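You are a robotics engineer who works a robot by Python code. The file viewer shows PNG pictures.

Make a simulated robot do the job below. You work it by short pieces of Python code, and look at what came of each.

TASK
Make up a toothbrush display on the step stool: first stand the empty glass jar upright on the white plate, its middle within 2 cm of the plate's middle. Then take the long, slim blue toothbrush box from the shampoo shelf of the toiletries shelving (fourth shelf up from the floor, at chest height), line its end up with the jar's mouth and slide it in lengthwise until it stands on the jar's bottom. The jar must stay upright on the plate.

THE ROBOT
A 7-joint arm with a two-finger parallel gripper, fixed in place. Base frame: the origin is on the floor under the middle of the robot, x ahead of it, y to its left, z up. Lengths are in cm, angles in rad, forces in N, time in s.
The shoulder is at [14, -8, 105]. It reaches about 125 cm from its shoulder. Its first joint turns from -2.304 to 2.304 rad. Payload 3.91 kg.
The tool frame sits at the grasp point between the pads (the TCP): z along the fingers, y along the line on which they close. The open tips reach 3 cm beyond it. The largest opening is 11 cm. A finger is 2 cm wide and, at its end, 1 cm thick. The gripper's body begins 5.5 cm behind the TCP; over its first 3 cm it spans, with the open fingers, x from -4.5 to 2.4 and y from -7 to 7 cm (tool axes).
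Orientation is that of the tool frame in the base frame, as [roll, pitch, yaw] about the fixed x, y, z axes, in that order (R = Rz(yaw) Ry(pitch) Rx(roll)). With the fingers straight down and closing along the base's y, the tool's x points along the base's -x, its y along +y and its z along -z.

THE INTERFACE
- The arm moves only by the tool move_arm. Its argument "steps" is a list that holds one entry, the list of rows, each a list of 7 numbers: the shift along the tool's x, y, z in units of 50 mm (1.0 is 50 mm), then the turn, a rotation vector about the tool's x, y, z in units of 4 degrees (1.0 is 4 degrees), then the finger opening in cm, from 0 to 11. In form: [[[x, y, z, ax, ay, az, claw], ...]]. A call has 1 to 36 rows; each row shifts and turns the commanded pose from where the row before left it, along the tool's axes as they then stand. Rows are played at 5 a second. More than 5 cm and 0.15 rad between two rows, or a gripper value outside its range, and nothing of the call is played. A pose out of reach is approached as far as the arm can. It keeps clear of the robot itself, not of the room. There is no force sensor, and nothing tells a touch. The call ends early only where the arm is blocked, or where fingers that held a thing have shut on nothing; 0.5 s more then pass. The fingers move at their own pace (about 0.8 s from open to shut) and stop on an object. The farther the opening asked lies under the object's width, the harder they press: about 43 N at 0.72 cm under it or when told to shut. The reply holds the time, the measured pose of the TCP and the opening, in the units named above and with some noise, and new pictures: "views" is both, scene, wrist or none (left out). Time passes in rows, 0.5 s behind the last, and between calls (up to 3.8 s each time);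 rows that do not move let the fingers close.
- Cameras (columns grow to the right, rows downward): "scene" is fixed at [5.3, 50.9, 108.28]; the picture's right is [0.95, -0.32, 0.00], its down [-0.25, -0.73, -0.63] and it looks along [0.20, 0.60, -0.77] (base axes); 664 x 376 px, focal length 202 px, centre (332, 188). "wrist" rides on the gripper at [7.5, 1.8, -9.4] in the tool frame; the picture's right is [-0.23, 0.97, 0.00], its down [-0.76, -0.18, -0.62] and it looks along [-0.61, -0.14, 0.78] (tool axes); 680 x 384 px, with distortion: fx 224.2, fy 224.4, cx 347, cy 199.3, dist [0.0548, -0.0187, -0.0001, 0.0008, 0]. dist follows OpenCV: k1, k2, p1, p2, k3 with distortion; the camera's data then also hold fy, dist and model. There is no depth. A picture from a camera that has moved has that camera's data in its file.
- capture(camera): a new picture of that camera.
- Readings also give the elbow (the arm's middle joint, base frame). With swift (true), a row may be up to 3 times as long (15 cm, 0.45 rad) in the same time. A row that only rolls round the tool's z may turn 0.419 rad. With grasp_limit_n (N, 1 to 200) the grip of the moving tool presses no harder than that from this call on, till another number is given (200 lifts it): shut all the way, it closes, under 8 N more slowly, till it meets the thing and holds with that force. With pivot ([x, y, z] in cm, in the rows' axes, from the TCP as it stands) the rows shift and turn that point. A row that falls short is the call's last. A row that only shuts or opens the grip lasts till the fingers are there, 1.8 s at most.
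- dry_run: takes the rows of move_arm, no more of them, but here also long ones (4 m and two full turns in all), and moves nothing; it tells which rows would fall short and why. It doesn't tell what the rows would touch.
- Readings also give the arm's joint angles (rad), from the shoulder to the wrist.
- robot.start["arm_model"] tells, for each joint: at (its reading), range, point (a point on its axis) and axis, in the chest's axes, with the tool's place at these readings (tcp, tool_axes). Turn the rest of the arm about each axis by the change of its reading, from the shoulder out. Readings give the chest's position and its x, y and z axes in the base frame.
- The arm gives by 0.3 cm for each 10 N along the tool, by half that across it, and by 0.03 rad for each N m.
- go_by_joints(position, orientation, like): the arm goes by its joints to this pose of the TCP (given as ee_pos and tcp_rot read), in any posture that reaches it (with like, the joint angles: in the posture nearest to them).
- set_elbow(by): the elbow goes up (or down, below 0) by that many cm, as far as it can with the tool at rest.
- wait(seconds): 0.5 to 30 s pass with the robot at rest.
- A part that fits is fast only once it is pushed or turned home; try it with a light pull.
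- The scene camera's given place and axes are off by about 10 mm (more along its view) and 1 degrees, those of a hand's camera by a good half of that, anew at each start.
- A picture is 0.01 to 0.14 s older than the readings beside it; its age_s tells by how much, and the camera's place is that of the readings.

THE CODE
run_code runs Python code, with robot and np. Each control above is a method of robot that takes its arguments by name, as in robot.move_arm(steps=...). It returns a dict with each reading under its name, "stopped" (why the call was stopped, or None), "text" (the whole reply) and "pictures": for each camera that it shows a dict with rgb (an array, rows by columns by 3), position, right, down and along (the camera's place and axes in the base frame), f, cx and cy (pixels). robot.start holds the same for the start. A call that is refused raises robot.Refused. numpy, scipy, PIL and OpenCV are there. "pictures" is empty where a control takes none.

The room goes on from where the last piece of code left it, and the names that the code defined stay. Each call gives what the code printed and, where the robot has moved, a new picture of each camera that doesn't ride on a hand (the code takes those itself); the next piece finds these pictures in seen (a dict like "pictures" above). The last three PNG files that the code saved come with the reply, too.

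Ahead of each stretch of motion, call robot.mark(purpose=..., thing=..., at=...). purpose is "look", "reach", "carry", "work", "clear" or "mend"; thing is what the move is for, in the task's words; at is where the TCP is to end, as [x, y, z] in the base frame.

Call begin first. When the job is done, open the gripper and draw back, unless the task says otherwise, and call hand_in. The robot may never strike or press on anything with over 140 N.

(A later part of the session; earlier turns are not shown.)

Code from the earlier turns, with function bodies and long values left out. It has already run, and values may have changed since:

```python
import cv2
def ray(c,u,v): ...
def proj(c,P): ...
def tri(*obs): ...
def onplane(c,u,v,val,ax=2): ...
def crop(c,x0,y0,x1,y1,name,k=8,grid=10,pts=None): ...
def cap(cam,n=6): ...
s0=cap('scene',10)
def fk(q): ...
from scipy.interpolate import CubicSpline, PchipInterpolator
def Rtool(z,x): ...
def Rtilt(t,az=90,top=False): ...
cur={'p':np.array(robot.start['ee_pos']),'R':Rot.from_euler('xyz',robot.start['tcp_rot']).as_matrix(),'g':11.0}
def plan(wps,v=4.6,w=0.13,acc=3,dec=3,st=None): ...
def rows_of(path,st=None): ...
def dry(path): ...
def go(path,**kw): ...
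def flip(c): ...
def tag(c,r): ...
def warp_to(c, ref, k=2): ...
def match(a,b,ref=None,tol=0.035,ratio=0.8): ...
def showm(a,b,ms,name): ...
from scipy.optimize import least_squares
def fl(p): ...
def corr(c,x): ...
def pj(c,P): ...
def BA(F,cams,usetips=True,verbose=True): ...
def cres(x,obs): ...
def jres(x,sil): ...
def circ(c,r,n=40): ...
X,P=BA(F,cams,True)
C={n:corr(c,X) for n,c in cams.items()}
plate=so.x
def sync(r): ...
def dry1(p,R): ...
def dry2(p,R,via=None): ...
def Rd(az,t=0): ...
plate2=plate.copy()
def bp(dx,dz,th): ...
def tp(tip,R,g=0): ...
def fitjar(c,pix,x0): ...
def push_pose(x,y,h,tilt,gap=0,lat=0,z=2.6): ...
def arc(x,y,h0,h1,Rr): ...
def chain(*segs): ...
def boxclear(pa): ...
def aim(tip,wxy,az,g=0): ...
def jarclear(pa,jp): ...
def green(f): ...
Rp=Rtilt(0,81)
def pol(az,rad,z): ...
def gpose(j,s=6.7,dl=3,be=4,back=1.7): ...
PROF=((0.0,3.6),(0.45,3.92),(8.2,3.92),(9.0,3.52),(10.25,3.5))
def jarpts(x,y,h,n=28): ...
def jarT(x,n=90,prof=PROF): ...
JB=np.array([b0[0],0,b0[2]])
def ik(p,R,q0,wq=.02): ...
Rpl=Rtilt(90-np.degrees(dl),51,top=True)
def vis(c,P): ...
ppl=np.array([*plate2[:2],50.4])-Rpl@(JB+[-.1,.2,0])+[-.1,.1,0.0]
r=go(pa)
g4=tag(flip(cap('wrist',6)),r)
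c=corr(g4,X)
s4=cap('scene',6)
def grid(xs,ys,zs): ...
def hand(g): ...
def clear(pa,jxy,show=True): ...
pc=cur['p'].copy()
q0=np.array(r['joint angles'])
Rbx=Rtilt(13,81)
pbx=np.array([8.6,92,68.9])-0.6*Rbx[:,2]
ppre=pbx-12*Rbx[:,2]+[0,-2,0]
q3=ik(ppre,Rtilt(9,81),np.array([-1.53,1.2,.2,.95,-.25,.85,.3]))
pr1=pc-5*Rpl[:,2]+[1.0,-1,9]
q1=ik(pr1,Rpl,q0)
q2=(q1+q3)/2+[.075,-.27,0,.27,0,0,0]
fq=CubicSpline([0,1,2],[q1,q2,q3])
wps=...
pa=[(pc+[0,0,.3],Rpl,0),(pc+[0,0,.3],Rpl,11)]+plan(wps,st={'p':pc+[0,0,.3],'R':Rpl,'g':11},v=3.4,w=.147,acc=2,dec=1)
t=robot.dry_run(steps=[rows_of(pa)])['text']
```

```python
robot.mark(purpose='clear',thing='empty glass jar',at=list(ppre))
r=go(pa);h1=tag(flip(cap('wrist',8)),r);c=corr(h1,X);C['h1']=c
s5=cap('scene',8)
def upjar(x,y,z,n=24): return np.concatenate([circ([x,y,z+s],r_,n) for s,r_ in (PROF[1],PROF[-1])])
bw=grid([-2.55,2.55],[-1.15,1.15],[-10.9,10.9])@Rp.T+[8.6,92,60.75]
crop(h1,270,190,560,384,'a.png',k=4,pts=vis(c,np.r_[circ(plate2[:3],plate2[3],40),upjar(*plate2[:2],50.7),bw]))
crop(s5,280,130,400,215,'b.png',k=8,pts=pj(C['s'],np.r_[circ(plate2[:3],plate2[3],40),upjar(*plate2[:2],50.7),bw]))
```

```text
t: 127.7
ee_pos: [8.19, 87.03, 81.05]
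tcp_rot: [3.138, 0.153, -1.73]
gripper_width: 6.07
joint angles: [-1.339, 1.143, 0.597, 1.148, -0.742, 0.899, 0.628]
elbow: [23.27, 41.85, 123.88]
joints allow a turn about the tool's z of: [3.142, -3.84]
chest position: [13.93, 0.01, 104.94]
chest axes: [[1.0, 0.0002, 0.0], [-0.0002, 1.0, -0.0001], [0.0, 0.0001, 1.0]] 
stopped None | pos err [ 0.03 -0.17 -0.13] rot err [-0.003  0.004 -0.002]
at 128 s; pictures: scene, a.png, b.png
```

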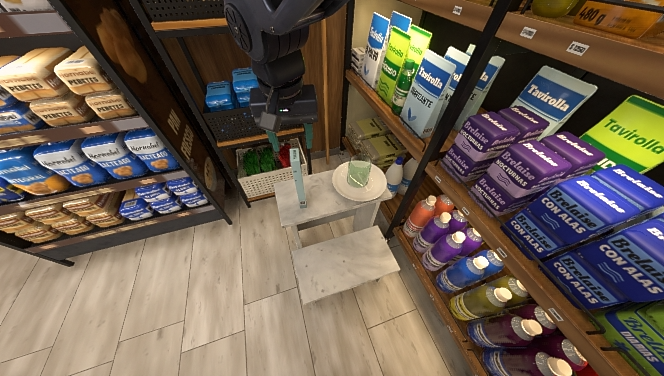

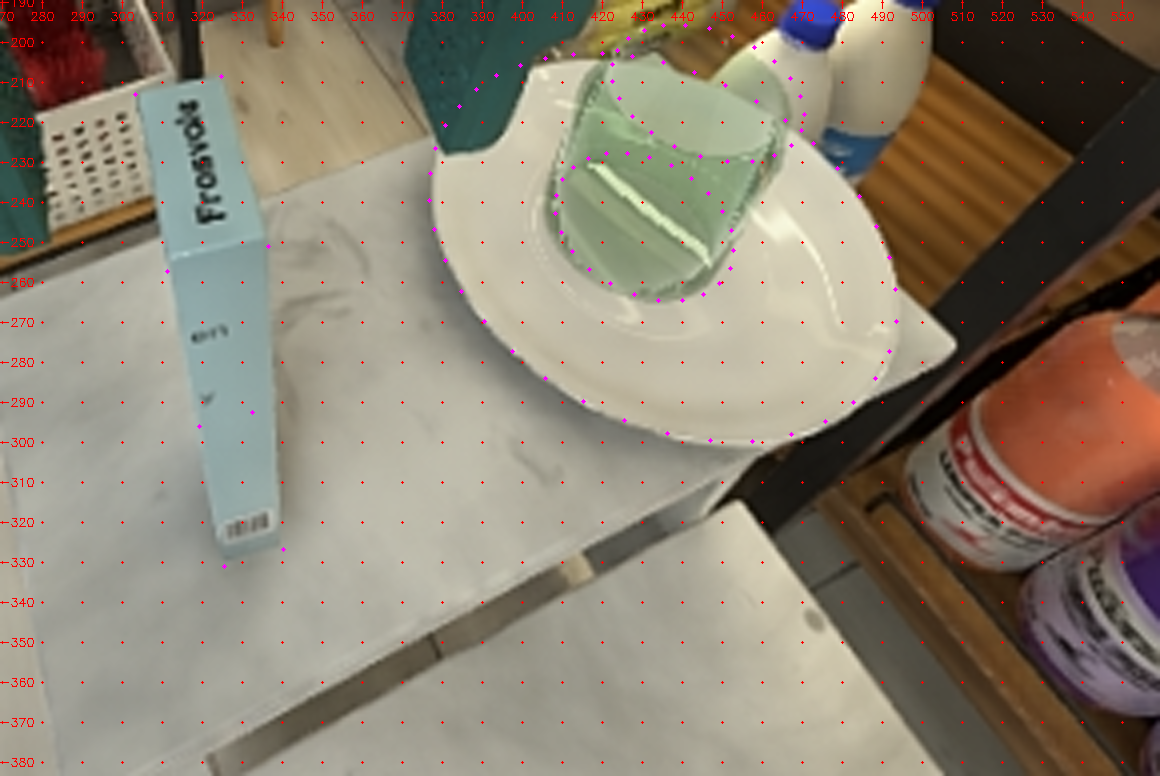

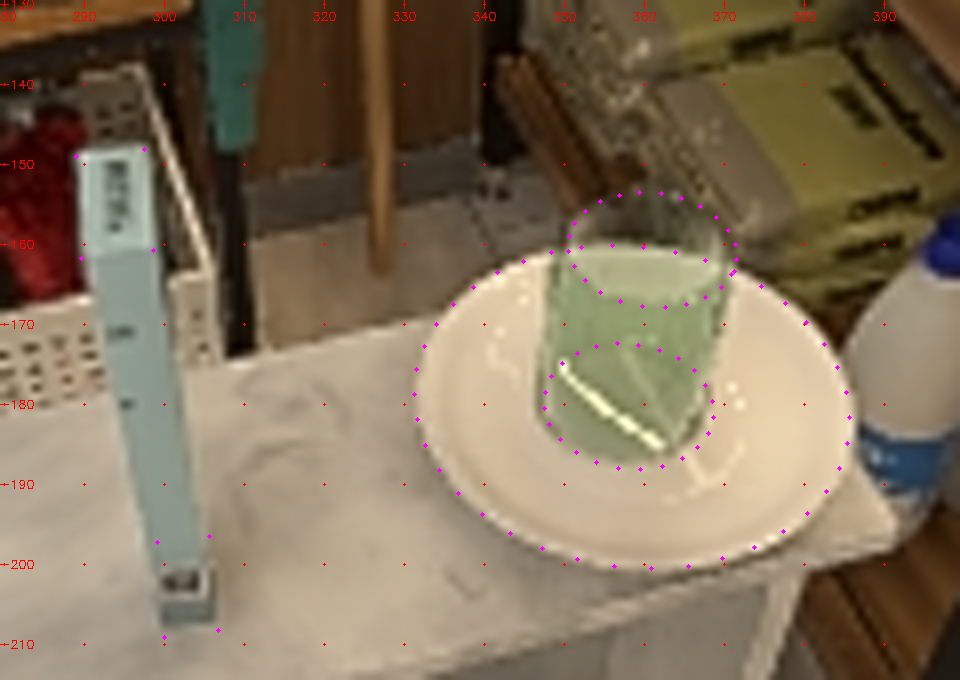

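```python
tc=np.array([onplane(c,*p,71.65) for p in[(303.8,212),(324.5,208),(335.7,248.7),(311.5,254.3)]]);print(tc,np.linalg.norm(tc[0]-tc[3]),np.linalg.norm(tc[1]-tc[2]),np.linalg.norm(tc[2]-tc[3]))
bc=tc.mean(0);print(bc)
C['s5']=corr(s5,X)
sil2={'h1':[(407,235,0),(412,220,0),(453,250,0),(463,232,0)],'s5':[(346.3,178,0),(347.6,165,0),(368.7,176,0),(370.5,167,0)]}
so=least_squares(jres,[30,95,3.9],args=(sil2,));print(so.x,so.fun.round(2));jar2=so.x
pbx=np.array([bc[0],bc[1],68.9])-0.6*Rbx[:,2]+[0,.15,.1]
robot.mark(purpose='reach',thing='blue toothbrush box',at=list(pbx))
pa=plan([(pbx-6.5*Rbx[:,2],Rbx,5.5),(pbx,Rbx,5.5)],v=2.8,acc=1,dec=3)
r=go(pa+[(pbx,Rbx,5.5),(pbx,Rbx,0)])
h2=tag(flip(cap('wrist',6)),r);C['h2']=corr(h2,X)
crop(h2,270,140,620,384,'a.png',k=4)
```

```text
[[ 7.96 94.83 71.65]
 [10.13 94.45 71.65]
 [ 9.35 89.56 71.65]
 [ 7.17 89.92 71.65]] 4.97314789645351 4.951817848023088 2.209524835796149
[ 8.6525 92.19   71.65  ]
[30.02171559 94.9873268   3.919394  ] [-0.02 -0.05  0.03 -0.09  0.08 -0.01  0.04  0.02]
t: 130.4
ee_pos: [8.77, 92.13, 69.62]
tcp_rot: [-3.141, 0.228, -1.729]
gripper_width: 2.21
joint angles: [-1.401, 1.349, 0.555, 0.93, -0.805, 0.815, 0.606]
elbow: [20.92, 45.43, 113.1]
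joints allow a turn about the tool's z of: [2.967, -3.665]
chest position: [13.93, 0.01, 104.94]
chest axes: [[1.0, 0.0002, 0.0], [-0.0002, 1.0, -0.0001], [0.0, 0.0001, 1.0]] 
stopped None | pos err [ 0.14 -0.08  0.04] rot err [ 0.001 -0.001 -0.001]
at 130 s; pictures: scene, a.png
```

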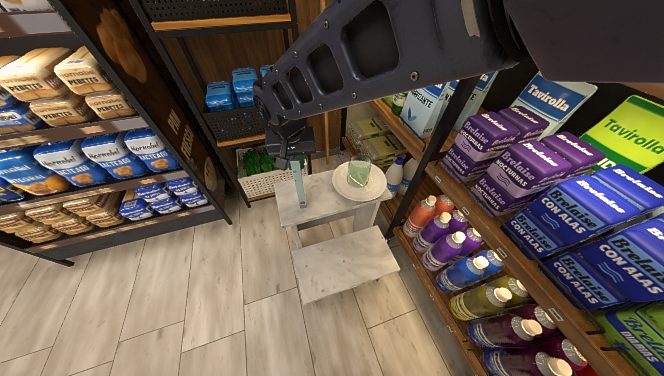

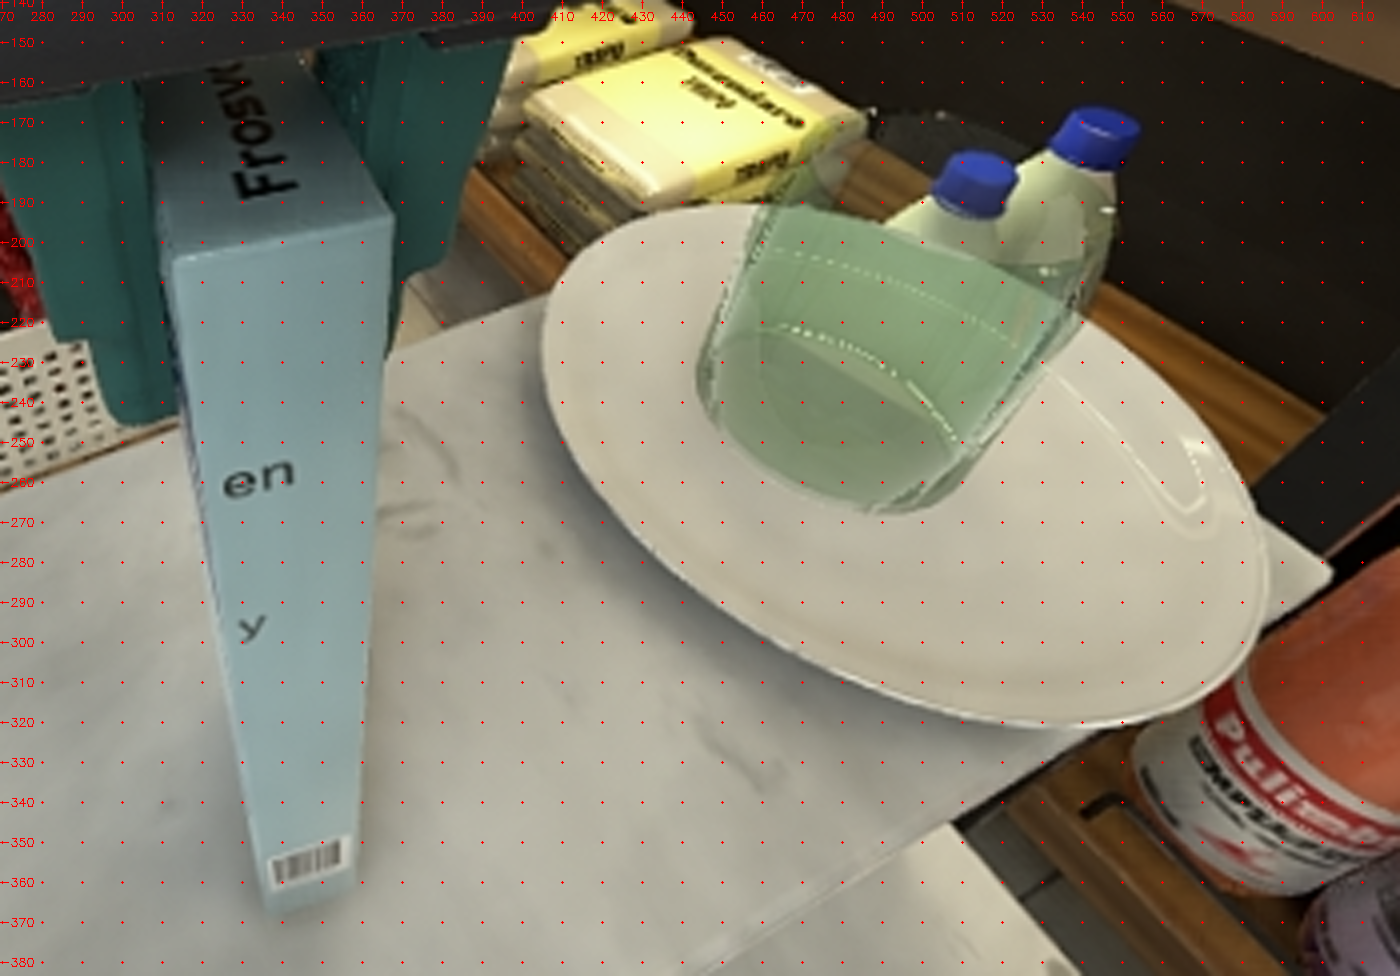

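```python
c=C['h2']
sil2['h2']=[(447.5,220,0),(457.5,195,0),(515,254,0),(535,229,0)]
so=least_squares(jres,[30,95,3.9],args=({k:sil2[k] for k in('h1','h2','s5')},));print(so.x,so.fun.round(2));jar2=so.x
e=np.array([onplane(c,*p,49.85) for p in[(336,368),(358.2,362.5)]]);print(e)
bb=e.mean(0)-2.5*Rp[:,0];print('box bottom',bb)
BT=h2['tR'].T@(bb-h2['tp']);print(BT)
def boxat(x,y,z): return (np.array([x,y,z])-Rbx@BT,Rbx,0)
robot.mark(purpose='carry',thing='blue toothbrush box',at=list(boxat(*jar2[:2],51.2)[0]))
pa=plan([boxat(11,92.3,58),boxat(19,93.3,64.3),boxat(27,94.5,64.3),boxat(jar2[0]-.1,jar2[1]+.1,62.3)],v=3.2,acc=2,dec=3)
for p,R,g in pa: print((p+R@BT).round(1),end=' ')
t=robot.dry_run(steps=[rows_of(pa+[boxat(*jar2[:2],56),boxat(*jar2[:2],50.8)])])['text'];print(len(pa),t)
if t.startswith('every'):
    r=go(pa)
    h3=tag(flip(cap('wrist',8)),r);c=C['h3']=corr(h3,X)
    crop(h3,260,260,440,384,'a.png',k=6,pts=vis(c,upjar(*jar2[:2],50.7)))
    s6=cap('scene',8);bn=h3['tp']+h3['tR']@BT;print(bn)
    crop(s6,325,120,395,205,'b.png',k=10,pts=pj(C['s'],np.r_[upjar(*jar2[:2],50.7),grid([-2.5,2.5],[-1.1,1.1],[0])@Rp.T+bn]))
```

```text
[30.06723696 95.06295856  3.9582767 ] [-0.09 -0.11  0.04 -0.08  0.09  0.1   0.02  0.04  0.05 -0.03  0.   -0.02]
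[[ 7.03 90.   49.85]
 [ 9.19 89.54 49.85]]
box bottom [ 8.50108616 92.23922085 49.85      ]
[ 4.40481179  0.29418502 19.2729923 ]
[ 8.5 92.3 50.8] [ 8.8 92.3 52.7] [ 9.8 92.3 55.5] [11.1 92.3 58.2] [12.9 92.4 60.5] [15.  92.7 62.6] [17.5 93.1 64. ] [20.4 93.5 64.3] [23.4 93.9 64.3] [26.3 94.4 64.3] [28.4 94.8 63.8] [29.4 95.  62.8] [30.  95.2 62.3] 13 every row is in reach
t: 133.5
ee_pos: [30.4, 94.77, 81.96]
tcp_rot: [-3.141, 0.228, -1.729]
gripper_width: 2.18
joint angles: [-1.19, 1.297, 0.648, 0.784, -0.735, 0.993, 0.279]
elbow: [31.18, 41.96, 116.12]
joints allow a turn about the tool's z of: [2.967, -3.316]
chest position: [13.93, 0.01, 104.94]
chest axes: [[1.0, 0.0002, 0.0], [-0.0002, 1.0, -0.0001], [0.0, 0.0001, 1.0]] 
stopped None | pos err [ 0.15 -0.3  -0.11] rot err [ 0.001 -0.001 -0.001]
[30.13108616 94.87922085 62.19      ]
at 133 s; pictures: scene, a.png, b.png
```

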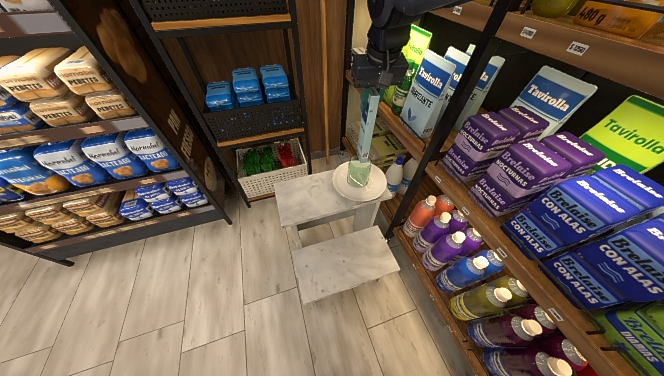

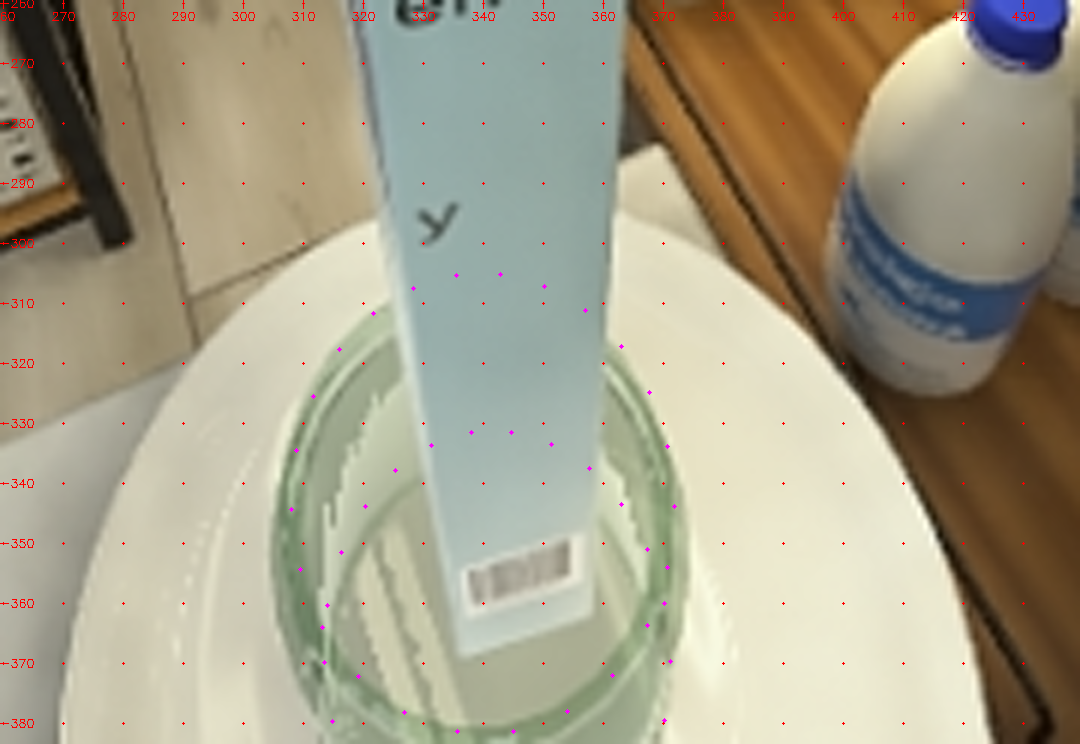

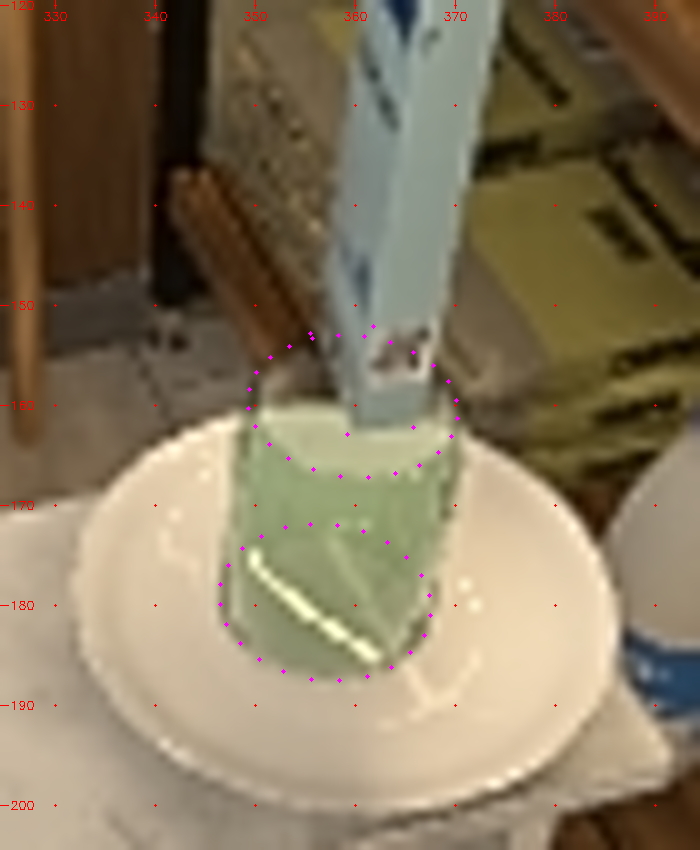

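```python
tx,ty=jar2[0]-.24,jar2[1]+.17
pa=plan([boxat(tx,ty,61),boxat(tx,ty,56),boxat(tx,ty-.05,51.25)],v=1.7,acc=2,dec=4)
r=go(pa)
h4=tag(flip(cap('wrist',8)),r);c=C['h4']=corr(h4,X)
crop(h4,220,200,480,384,'a.png',k=4,pts=vis(c,upjar(*jar2[:2],50.7)))
s7=cap('scene',8);bn=h4['tp']+h4['tR']@BT;print(bn)
crop(s7,325,120,395,205,'b.png',k=10,grid=0)
```

```text
t: 135.8
ee_pos: [30.13, 94.93, 70.82]
tcp_rot: [-3.141, 0.23, -1.729]
gripper_width: 2.18
joint angles: [-1.22, 1.428, 0.604, 0.719, -0.737, 0.906, 0.269]
elbow: [30.38, 43.59, 109.05]
joints allow a turn about the tool's z of: [2.967, -3.316]
chest position: [13.93, 0.01, 104.94]
chest axes: [[1.0, 0.0002, 0.0], [-0.0002, 1.0, -0.0001], [0.0, 0.0001, 1.0]] 
stopped None | pos err [ 0.02 -0.16 -0.2 ] rot err [ 0.003 -0.001 -0.001]
[29.86731545 95.07826692 51.05017052]
at 136 s; pictures: scene, a.png, b.png
```

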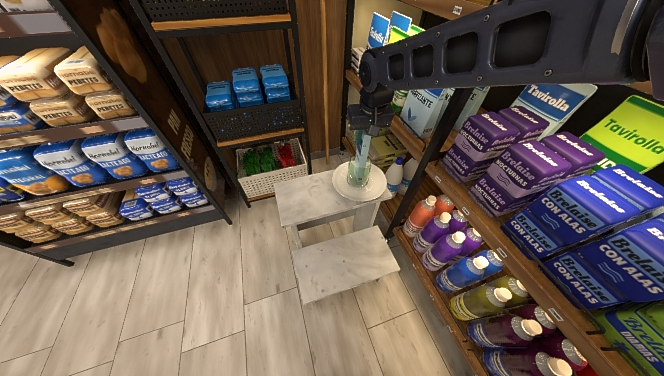

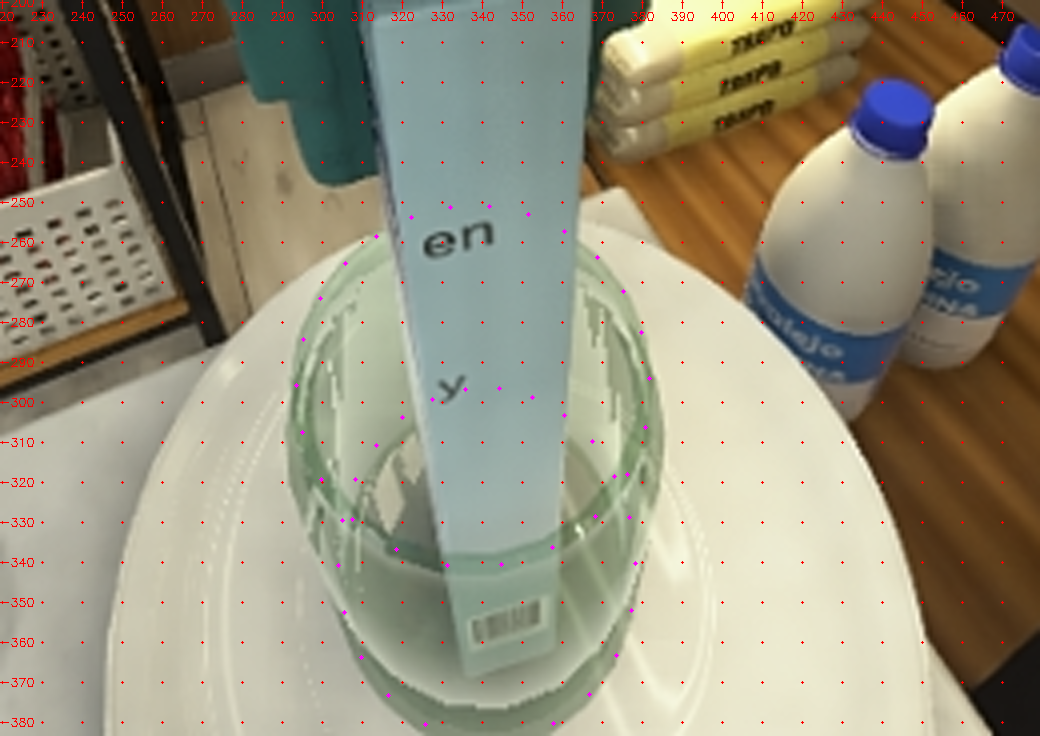

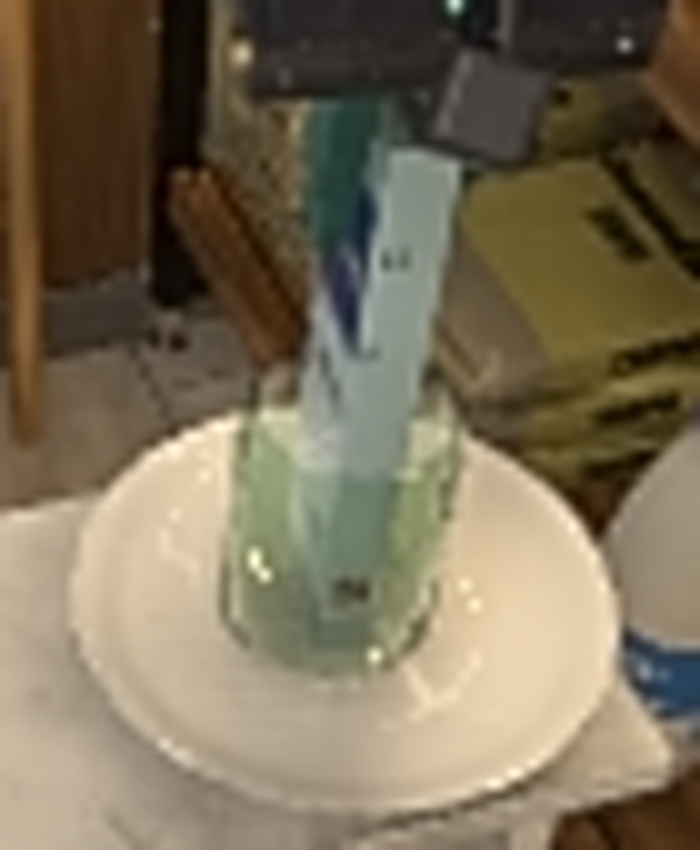

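```python
r=go([boxat(tx,ty-.05,51.08),boxat(tx,ty-.05,50.92)])
h5=tag(flip(cap('wrist',8)),r)
crop(h5,220,200,480,384,'a.png',k=4,grid=0)
print(h4['position'].round(2),h5['position'].round(2))
```

```text
t: 136.2
ee_pos: [30.12, 94.79, 70.65]
tcp_rot: [-3.141, 0.228, -1.729]
gripper_width: 2.18
joint angles: [-1.222, 1.429, 0.604, 0.716, -0.737, 0.908, 0.267]
elbow: [30.17, 43.7, 109.09]
joints allow a turn about the tool's z of: [2.967, -3.316]
chest position: [13.93, 0.01, 104.94]
chest axes: [[1.0, 0.0002, 0.0], [-0.0002, 1.0, 0.0], [0.0, 0.0, 1.0]] 
stopped None | pos err [ 0.01 -0.3  -0.04] rot err [ 0.001 -0.001 -0.001]
[26.9  85.74 78.3 ] [26.88 85.76 78.14]
at 136 s; pictures: scene, a.png
```

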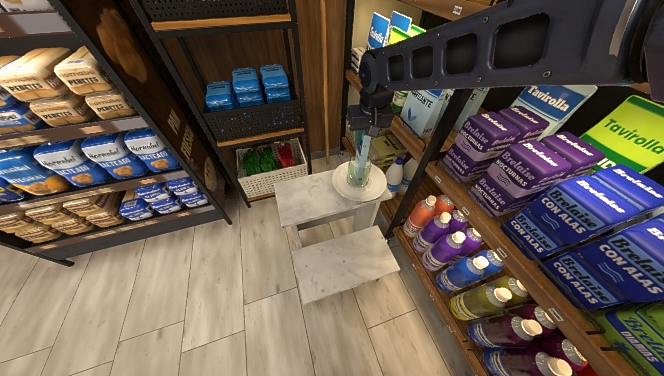

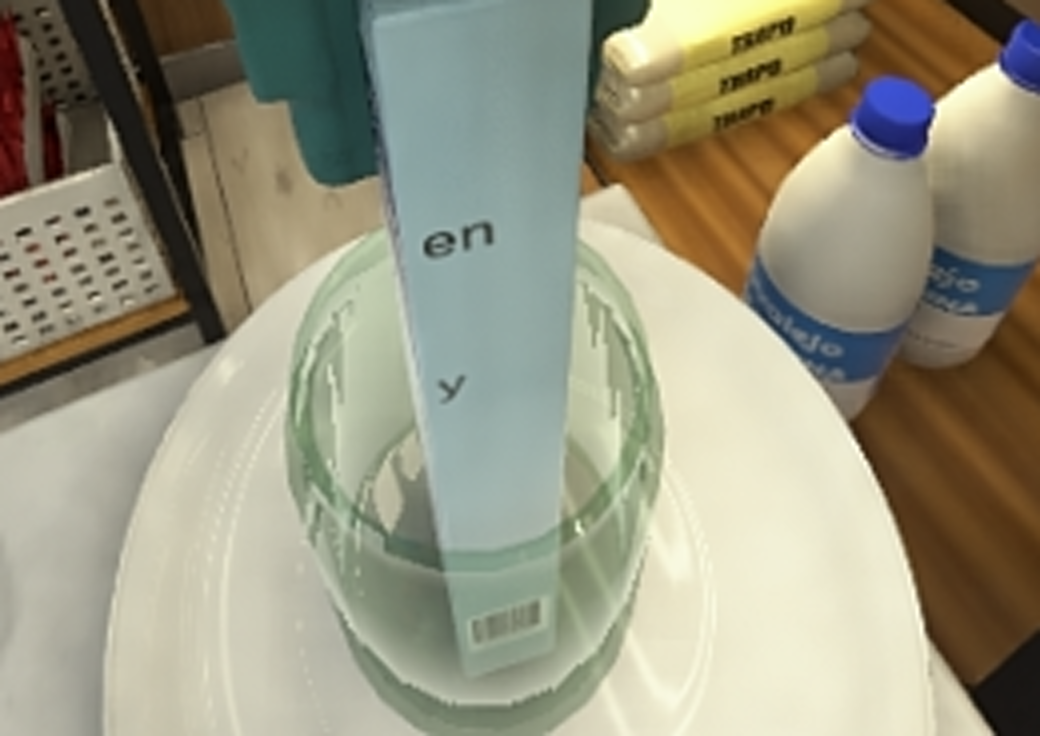

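```python
pc=cur['p'].copy();pe=np.array([26,76,92.])
robot.mark(purpose='clear',thing='blue toothbrush box',at=list(pe))
pa=[(pc,Rbx,8)]+plan([(pc+[-.5,-3,8],Rbx,9),(pe,Rbx,11)],st={'p':pc,'R':Rbx,'g':8},v=4,acc=2,dec=2)
r=go(pa)
h6=tag(flip(cap('wrist',8)),r);c=C['h6']=corr(h6,X)
crop(h6,220,150,450,330,'a.png',k=5,pts=vis(c,np.r_[circ(plate2[:3],plate2[3],40),upjar(*jar2[:2],50.6)]),grid=0)
s8=cap('scene',8)
crop(s8,310,110,410,215,'b.png',k=8,grid=0)
a=s0['rgb'].astype(float)+8;b=s8['rgb'].astype(float)+8
d=np.log(cv2.GaussianBlur(b,(0,0),1))-np.log(cv2.GaussianBlur(a,(0,0),1));d-=np.median(d[250:,:280].reshape(-1,3),0)
crop({'rgb':np.clip(128+d*250,0,255).astype(np.uint8)},0,0,664,376,'c.png',k=2,grid=0)
print('jar to plate middle',np.linalg.norm(jar2[:2]-plate2[:2]).round(2),'plate shift',np.linalg.norm(plate2[:2]-plate[:2]).round(2))
```

```text
t: 139.7
ee_pos: [25.87, 75.9, 91.95]
tcp_rot: [3.141, 0.226, -1.733]
gripper_width: 10.95
joint angles: [-1.007, 0.848, 0.654, 1.553, -0.742, 0.749, 0.539]
elbow: [34.75, 29.87, 138.11]
joints allow a turn about the tool's z of: [3.665, -3.84]
chest position: [13.93, -0.0, 104.94]
chest axes: [[1.0, 0.0002, 0.0], [-0.0002, 1.0, 0.0], [0.0, 0.0, 1.0]] 
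stopped None | pos err [-0.13 -0.1  -0.05] rot err [-0.001  0.001 -0.005]
jar to plate middle 0.49 plate shift 3.55
at 140 s; pictures: scene, a.png, b.png, c.png
```

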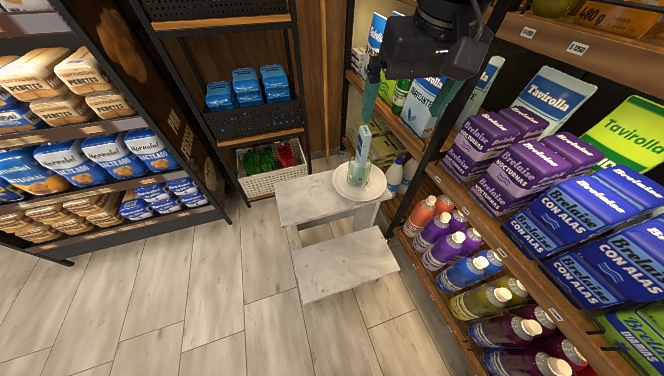

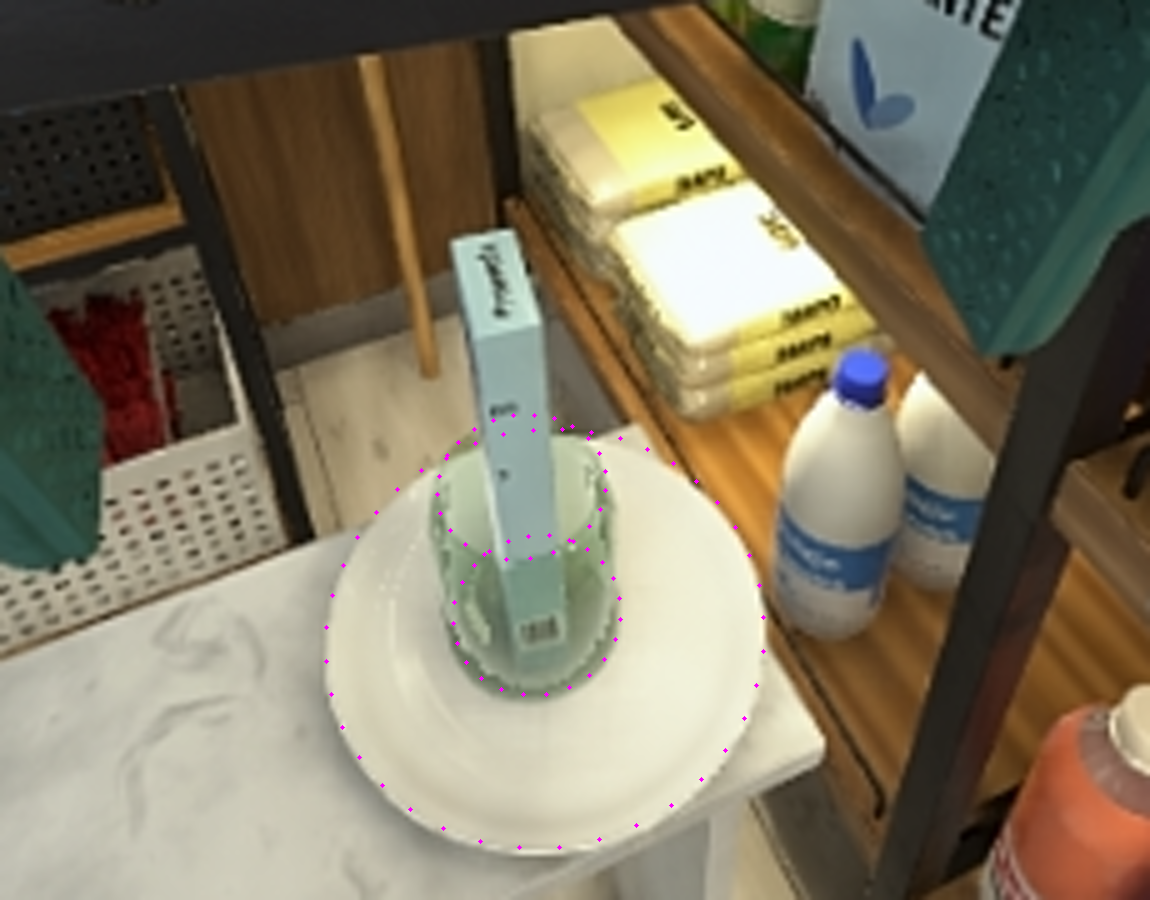

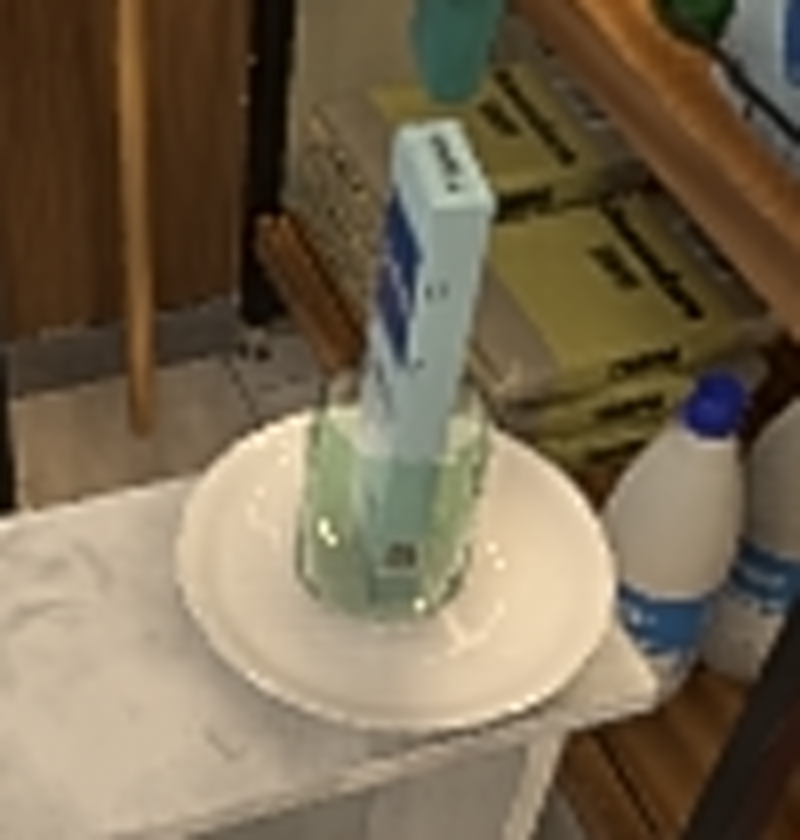

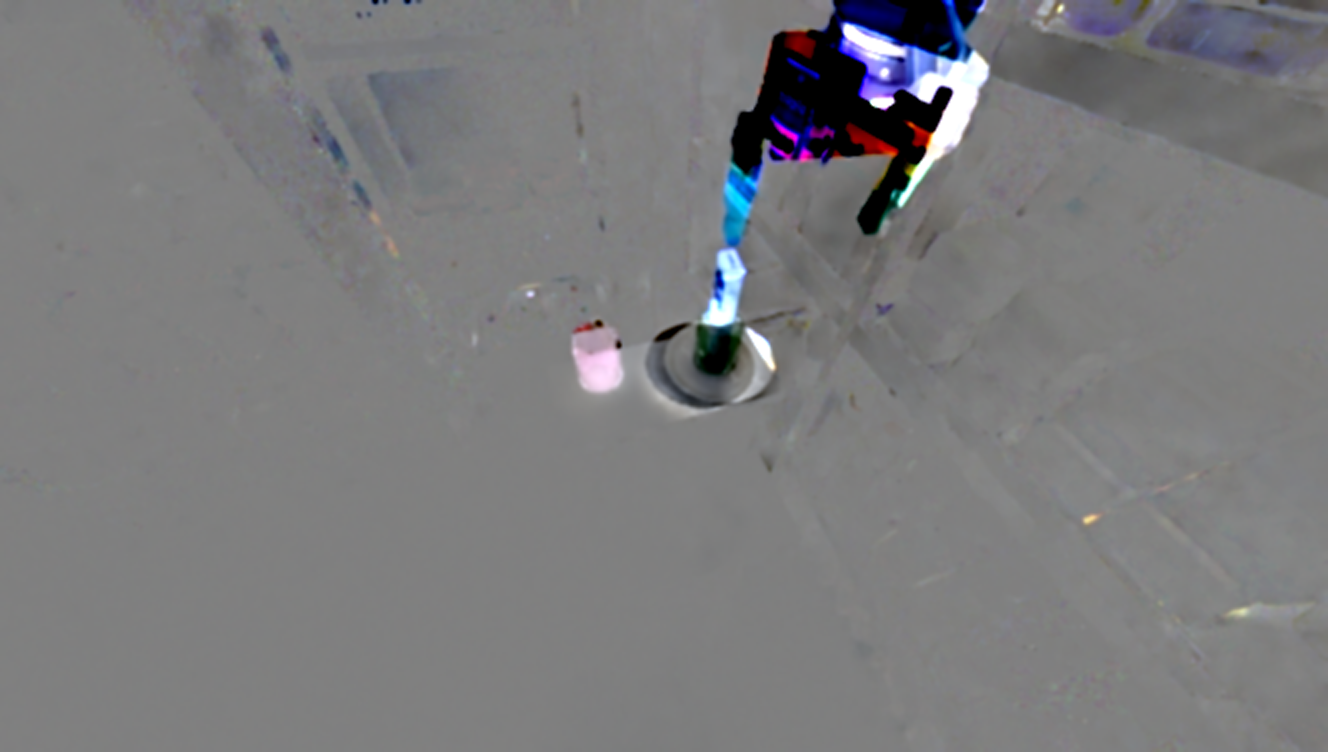

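Request:
hand_in()

```text
Handed in.
```

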